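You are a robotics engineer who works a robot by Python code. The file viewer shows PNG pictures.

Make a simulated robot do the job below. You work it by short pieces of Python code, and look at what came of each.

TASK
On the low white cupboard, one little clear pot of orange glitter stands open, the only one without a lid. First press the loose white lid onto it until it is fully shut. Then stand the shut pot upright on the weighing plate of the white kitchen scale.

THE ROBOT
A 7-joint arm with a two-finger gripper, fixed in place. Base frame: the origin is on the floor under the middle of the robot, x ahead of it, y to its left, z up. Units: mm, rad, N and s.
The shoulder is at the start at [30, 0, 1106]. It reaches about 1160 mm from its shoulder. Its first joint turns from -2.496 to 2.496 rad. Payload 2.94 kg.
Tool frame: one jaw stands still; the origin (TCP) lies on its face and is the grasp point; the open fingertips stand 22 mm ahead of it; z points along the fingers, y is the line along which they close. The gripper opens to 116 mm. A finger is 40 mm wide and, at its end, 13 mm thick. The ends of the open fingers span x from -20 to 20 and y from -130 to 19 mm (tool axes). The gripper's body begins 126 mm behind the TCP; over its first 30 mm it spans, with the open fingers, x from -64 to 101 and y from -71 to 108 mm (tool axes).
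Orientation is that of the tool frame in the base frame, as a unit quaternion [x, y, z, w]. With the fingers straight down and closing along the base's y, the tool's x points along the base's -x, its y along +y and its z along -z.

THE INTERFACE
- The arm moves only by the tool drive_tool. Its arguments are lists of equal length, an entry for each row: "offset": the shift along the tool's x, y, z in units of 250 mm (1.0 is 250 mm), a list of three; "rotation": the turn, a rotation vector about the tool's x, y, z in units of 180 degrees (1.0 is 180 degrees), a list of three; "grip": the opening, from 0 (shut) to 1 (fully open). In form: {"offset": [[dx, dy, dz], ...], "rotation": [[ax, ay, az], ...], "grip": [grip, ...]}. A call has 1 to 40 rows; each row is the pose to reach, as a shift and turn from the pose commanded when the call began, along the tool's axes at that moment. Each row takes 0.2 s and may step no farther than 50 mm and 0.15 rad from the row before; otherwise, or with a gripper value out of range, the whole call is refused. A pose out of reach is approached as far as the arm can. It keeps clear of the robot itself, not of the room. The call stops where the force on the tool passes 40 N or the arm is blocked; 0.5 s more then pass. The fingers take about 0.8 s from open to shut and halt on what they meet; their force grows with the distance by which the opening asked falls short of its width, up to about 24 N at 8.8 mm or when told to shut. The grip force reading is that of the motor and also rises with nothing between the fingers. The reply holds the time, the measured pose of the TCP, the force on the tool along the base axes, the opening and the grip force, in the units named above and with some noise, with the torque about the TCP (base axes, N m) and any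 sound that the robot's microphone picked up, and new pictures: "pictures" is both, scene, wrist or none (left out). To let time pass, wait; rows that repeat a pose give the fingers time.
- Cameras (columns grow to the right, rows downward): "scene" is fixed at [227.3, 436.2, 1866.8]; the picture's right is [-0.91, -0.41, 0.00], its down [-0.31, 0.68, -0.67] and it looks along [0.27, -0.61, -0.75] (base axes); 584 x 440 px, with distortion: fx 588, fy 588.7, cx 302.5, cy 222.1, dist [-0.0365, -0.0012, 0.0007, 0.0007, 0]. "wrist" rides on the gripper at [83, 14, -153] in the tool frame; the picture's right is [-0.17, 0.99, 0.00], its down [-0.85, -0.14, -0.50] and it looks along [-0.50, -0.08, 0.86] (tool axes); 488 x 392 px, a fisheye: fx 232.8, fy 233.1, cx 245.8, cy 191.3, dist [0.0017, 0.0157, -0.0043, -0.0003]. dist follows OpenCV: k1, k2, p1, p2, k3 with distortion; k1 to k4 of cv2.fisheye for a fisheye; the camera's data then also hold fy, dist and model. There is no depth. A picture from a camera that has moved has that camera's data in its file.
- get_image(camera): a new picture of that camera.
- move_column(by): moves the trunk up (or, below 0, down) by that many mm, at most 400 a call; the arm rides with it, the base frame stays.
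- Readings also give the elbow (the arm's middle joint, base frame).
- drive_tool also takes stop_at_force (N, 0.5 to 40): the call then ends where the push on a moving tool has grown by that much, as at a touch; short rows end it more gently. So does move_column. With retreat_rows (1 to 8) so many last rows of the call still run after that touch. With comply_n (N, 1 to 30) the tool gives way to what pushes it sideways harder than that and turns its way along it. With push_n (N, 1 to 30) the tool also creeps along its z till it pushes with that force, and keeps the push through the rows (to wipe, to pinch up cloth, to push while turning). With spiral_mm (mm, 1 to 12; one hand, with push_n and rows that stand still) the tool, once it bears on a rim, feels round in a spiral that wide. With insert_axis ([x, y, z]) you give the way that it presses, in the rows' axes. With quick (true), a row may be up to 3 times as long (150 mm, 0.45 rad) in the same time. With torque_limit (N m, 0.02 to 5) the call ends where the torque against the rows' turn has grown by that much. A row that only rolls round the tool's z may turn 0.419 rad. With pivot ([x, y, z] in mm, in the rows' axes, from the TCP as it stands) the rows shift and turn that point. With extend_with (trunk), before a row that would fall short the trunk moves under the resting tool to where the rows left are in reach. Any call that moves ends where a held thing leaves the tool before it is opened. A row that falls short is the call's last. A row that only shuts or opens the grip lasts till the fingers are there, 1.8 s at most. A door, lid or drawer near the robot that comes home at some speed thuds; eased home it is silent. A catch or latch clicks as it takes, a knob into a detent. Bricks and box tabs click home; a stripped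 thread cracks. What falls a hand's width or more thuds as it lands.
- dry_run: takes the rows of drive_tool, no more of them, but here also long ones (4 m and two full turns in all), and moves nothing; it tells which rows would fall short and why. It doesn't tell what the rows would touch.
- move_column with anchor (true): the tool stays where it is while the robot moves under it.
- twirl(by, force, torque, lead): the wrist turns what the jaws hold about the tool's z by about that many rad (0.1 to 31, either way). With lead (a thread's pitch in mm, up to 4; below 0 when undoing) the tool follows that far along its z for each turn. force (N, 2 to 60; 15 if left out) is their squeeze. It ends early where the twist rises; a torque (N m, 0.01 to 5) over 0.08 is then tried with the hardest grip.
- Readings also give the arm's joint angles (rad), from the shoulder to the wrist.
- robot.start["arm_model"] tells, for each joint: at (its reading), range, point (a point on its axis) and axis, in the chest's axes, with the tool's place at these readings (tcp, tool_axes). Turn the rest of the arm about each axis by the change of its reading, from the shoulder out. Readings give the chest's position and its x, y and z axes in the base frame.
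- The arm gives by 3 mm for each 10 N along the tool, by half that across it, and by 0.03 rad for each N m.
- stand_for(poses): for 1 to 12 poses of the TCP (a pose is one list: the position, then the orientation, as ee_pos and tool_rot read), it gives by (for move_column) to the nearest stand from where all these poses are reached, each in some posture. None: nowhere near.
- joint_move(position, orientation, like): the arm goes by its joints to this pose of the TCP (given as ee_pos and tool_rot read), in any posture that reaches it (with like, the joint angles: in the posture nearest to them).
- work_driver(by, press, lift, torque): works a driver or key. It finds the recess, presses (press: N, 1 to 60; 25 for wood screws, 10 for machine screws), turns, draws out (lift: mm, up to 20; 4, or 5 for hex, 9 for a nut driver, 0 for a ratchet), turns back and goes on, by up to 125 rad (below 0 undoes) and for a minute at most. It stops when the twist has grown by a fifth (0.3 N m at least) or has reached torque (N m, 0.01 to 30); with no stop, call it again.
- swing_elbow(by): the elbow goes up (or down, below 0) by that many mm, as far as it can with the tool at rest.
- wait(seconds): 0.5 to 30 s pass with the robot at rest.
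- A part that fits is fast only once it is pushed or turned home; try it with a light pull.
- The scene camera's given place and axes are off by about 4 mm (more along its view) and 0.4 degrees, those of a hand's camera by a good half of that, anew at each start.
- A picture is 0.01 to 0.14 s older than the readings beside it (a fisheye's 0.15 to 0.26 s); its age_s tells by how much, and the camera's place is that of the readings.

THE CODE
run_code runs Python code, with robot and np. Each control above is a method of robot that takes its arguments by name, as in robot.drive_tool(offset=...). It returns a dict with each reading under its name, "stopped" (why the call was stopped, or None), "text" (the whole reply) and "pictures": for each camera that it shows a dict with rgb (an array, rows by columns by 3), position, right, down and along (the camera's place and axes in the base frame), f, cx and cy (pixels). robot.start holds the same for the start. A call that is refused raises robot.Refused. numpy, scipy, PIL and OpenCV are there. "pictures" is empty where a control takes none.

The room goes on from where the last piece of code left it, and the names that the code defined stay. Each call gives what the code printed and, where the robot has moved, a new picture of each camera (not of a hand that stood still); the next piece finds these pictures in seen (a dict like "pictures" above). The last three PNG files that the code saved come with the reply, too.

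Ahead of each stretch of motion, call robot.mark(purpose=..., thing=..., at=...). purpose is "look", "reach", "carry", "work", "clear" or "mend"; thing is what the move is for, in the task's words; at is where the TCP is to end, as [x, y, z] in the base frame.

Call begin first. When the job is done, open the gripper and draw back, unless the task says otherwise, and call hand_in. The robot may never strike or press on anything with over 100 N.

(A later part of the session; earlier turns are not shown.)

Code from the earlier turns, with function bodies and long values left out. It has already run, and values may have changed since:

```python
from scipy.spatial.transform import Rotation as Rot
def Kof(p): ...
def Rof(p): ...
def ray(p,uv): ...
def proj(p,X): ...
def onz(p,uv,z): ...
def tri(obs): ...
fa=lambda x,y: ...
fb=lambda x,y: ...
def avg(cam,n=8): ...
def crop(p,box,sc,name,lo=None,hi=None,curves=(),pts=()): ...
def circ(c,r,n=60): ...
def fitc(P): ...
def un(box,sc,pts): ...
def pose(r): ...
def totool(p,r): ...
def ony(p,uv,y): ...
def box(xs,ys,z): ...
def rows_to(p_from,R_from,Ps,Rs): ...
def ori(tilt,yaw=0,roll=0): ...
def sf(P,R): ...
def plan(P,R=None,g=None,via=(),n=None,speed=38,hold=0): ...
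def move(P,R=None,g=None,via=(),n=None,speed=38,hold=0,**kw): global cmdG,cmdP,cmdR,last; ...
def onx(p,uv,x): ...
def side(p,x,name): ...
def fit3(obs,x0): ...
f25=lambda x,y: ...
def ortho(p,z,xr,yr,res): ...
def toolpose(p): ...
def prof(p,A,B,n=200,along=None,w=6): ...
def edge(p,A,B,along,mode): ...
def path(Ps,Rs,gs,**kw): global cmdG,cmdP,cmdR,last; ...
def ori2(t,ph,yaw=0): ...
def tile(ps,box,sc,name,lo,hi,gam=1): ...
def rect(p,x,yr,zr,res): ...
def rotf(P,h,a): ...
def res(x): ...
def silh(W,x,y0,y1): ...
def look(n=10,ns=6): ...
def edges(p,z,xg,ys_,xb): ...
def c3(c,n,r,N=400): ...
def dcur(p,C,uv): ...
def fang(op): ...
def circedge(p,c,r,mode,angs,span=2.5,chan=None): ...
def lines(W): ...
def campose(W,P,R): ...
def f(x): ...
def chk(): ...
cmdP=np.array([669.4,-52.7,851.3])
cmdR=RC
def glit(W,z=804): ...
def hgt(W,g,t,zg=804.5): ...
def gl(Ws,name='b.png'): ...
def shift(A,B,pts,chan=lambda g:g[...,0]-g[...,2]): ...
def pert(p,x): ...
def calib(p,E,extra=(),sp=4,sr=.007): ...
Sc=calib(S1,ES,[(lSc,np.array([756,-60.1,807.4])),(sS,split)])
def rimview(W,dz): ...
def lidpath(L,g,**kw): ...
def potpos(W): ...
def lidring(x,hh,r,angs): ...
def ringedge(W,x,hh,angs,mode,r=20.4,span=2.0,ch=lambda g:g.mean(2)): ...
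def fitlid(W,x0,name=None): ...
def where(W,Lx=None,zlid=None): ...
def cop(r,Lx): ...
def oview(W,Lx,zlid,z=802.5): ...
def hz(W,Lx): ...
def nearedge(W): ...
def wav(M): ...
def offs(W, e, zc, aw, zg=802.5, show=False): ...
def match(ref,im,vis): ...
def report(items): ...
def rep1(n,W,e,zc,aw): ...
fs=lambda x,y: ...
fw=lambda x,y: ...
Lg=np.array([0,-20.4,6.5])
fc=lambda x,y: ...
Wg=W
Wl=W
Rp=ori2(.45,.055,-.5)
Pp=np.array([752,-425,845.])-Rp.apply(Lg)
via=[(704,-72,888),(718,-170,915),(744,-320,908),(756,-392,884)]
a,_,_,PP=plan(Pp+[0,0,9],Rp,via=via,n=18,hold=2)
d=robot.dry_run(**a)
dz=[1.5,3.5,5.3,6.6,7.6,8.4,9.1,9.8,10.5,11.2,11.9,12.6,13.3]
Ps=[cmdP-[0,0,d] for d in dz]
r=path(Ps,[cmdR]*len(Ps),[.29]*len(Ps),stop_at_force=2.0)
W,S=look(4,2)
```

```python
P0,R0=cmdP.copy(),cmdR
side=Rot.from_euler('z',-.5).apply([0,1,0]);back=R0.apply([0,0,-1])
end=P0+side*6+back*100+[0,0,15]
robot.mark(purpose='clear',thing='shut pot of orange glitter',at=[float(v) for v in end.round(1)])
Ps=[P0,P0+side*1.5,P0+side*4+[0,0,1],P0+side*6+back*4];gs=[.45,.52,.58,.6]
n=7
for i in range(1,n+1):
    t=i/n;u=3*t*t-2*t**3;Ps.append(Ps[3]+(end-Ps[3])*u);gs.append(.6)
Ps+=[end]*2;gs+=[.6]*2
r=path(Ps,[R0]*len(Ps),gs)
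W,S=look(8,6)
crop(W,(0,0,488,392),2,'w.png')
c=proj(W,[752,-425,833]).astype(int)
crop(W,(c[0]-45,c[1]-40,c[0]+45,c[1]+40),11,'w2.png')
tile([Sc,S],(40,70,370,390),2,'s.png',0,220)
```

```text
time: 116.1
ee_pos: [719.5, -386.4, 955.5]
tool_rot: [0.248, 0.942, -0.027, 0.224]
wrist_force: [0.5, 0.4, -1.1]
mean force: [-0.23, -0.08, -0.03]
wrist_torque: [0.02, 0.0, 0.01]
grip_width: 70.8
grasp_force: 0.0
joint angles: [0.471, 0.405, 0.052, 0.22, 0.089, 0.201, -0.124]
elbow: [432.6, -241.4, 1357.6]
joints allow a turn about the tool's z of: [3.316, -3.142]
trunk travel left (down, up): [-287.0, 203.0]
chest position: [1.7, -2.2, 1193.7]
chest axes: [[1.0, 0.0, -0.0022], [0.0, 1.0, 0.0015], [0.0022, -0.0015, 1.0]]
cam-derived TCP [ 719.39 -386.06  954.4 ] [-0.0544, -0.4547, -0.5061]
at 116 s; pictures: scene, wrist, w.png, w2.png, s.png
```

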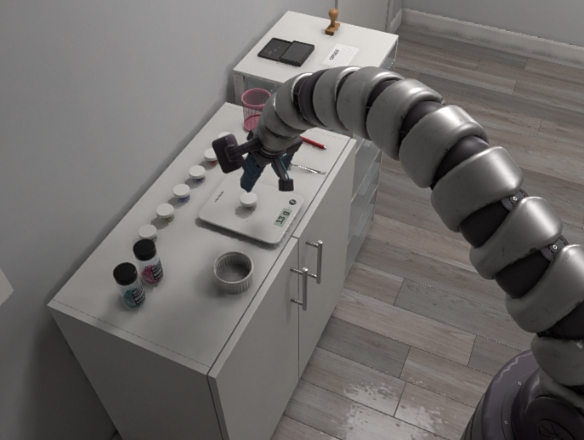

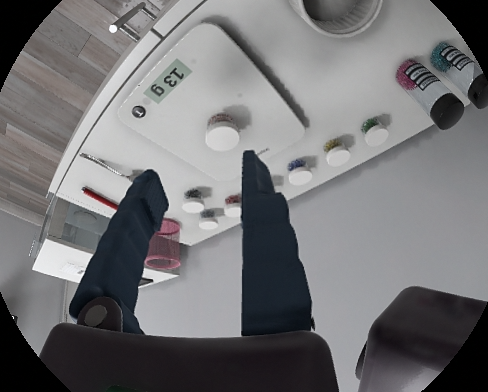

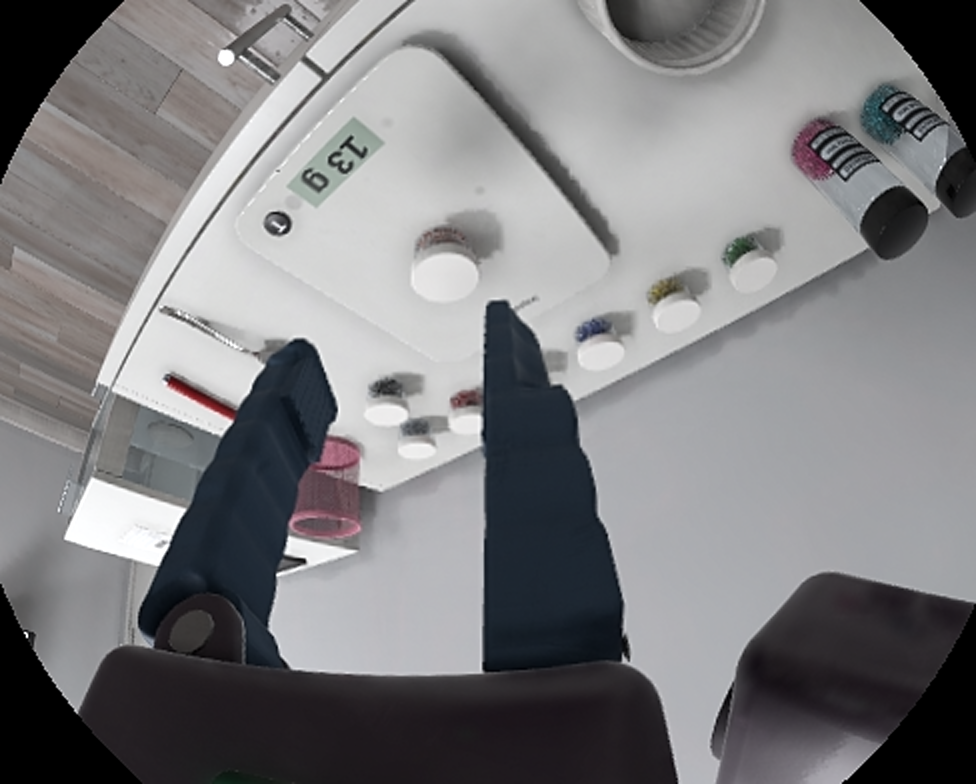

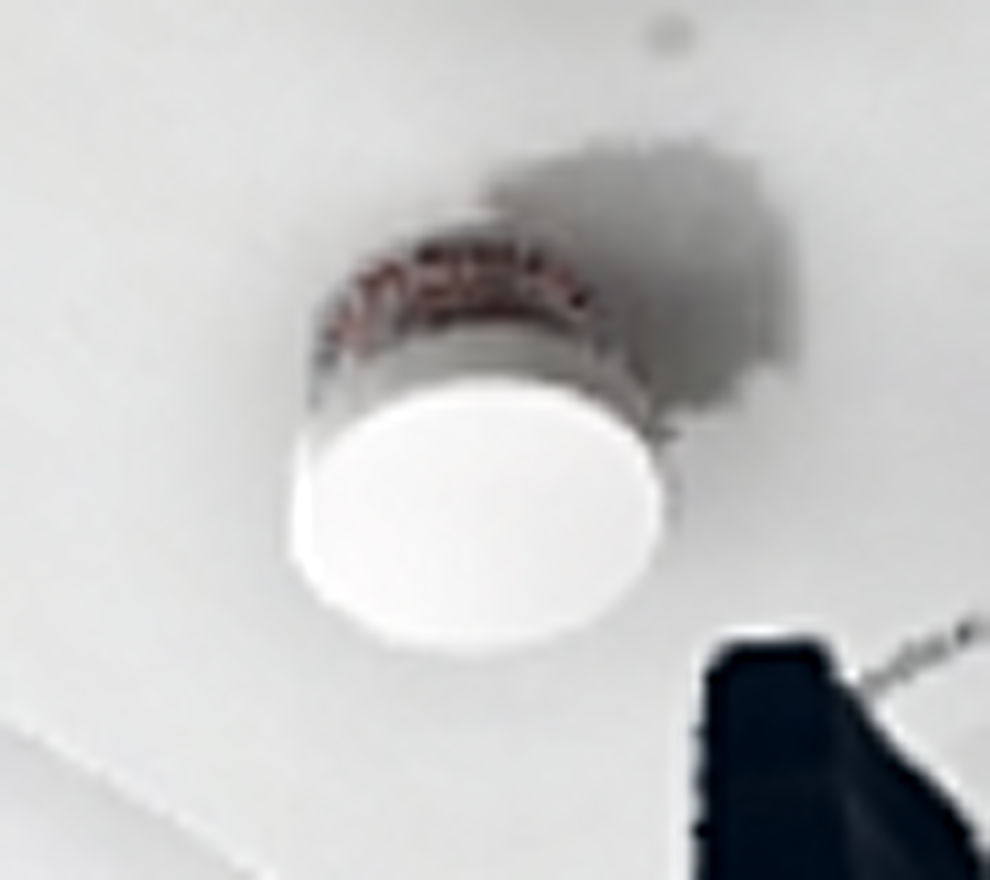

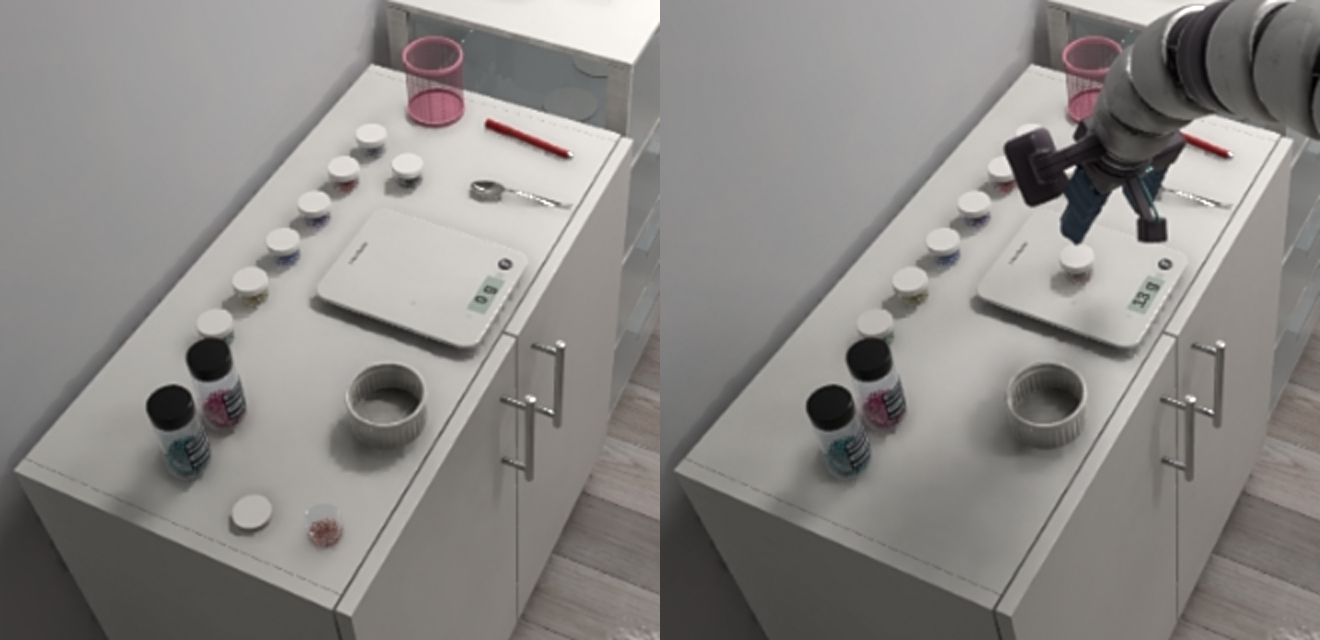

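Request:
hand_in()

```text
Handed in.
```

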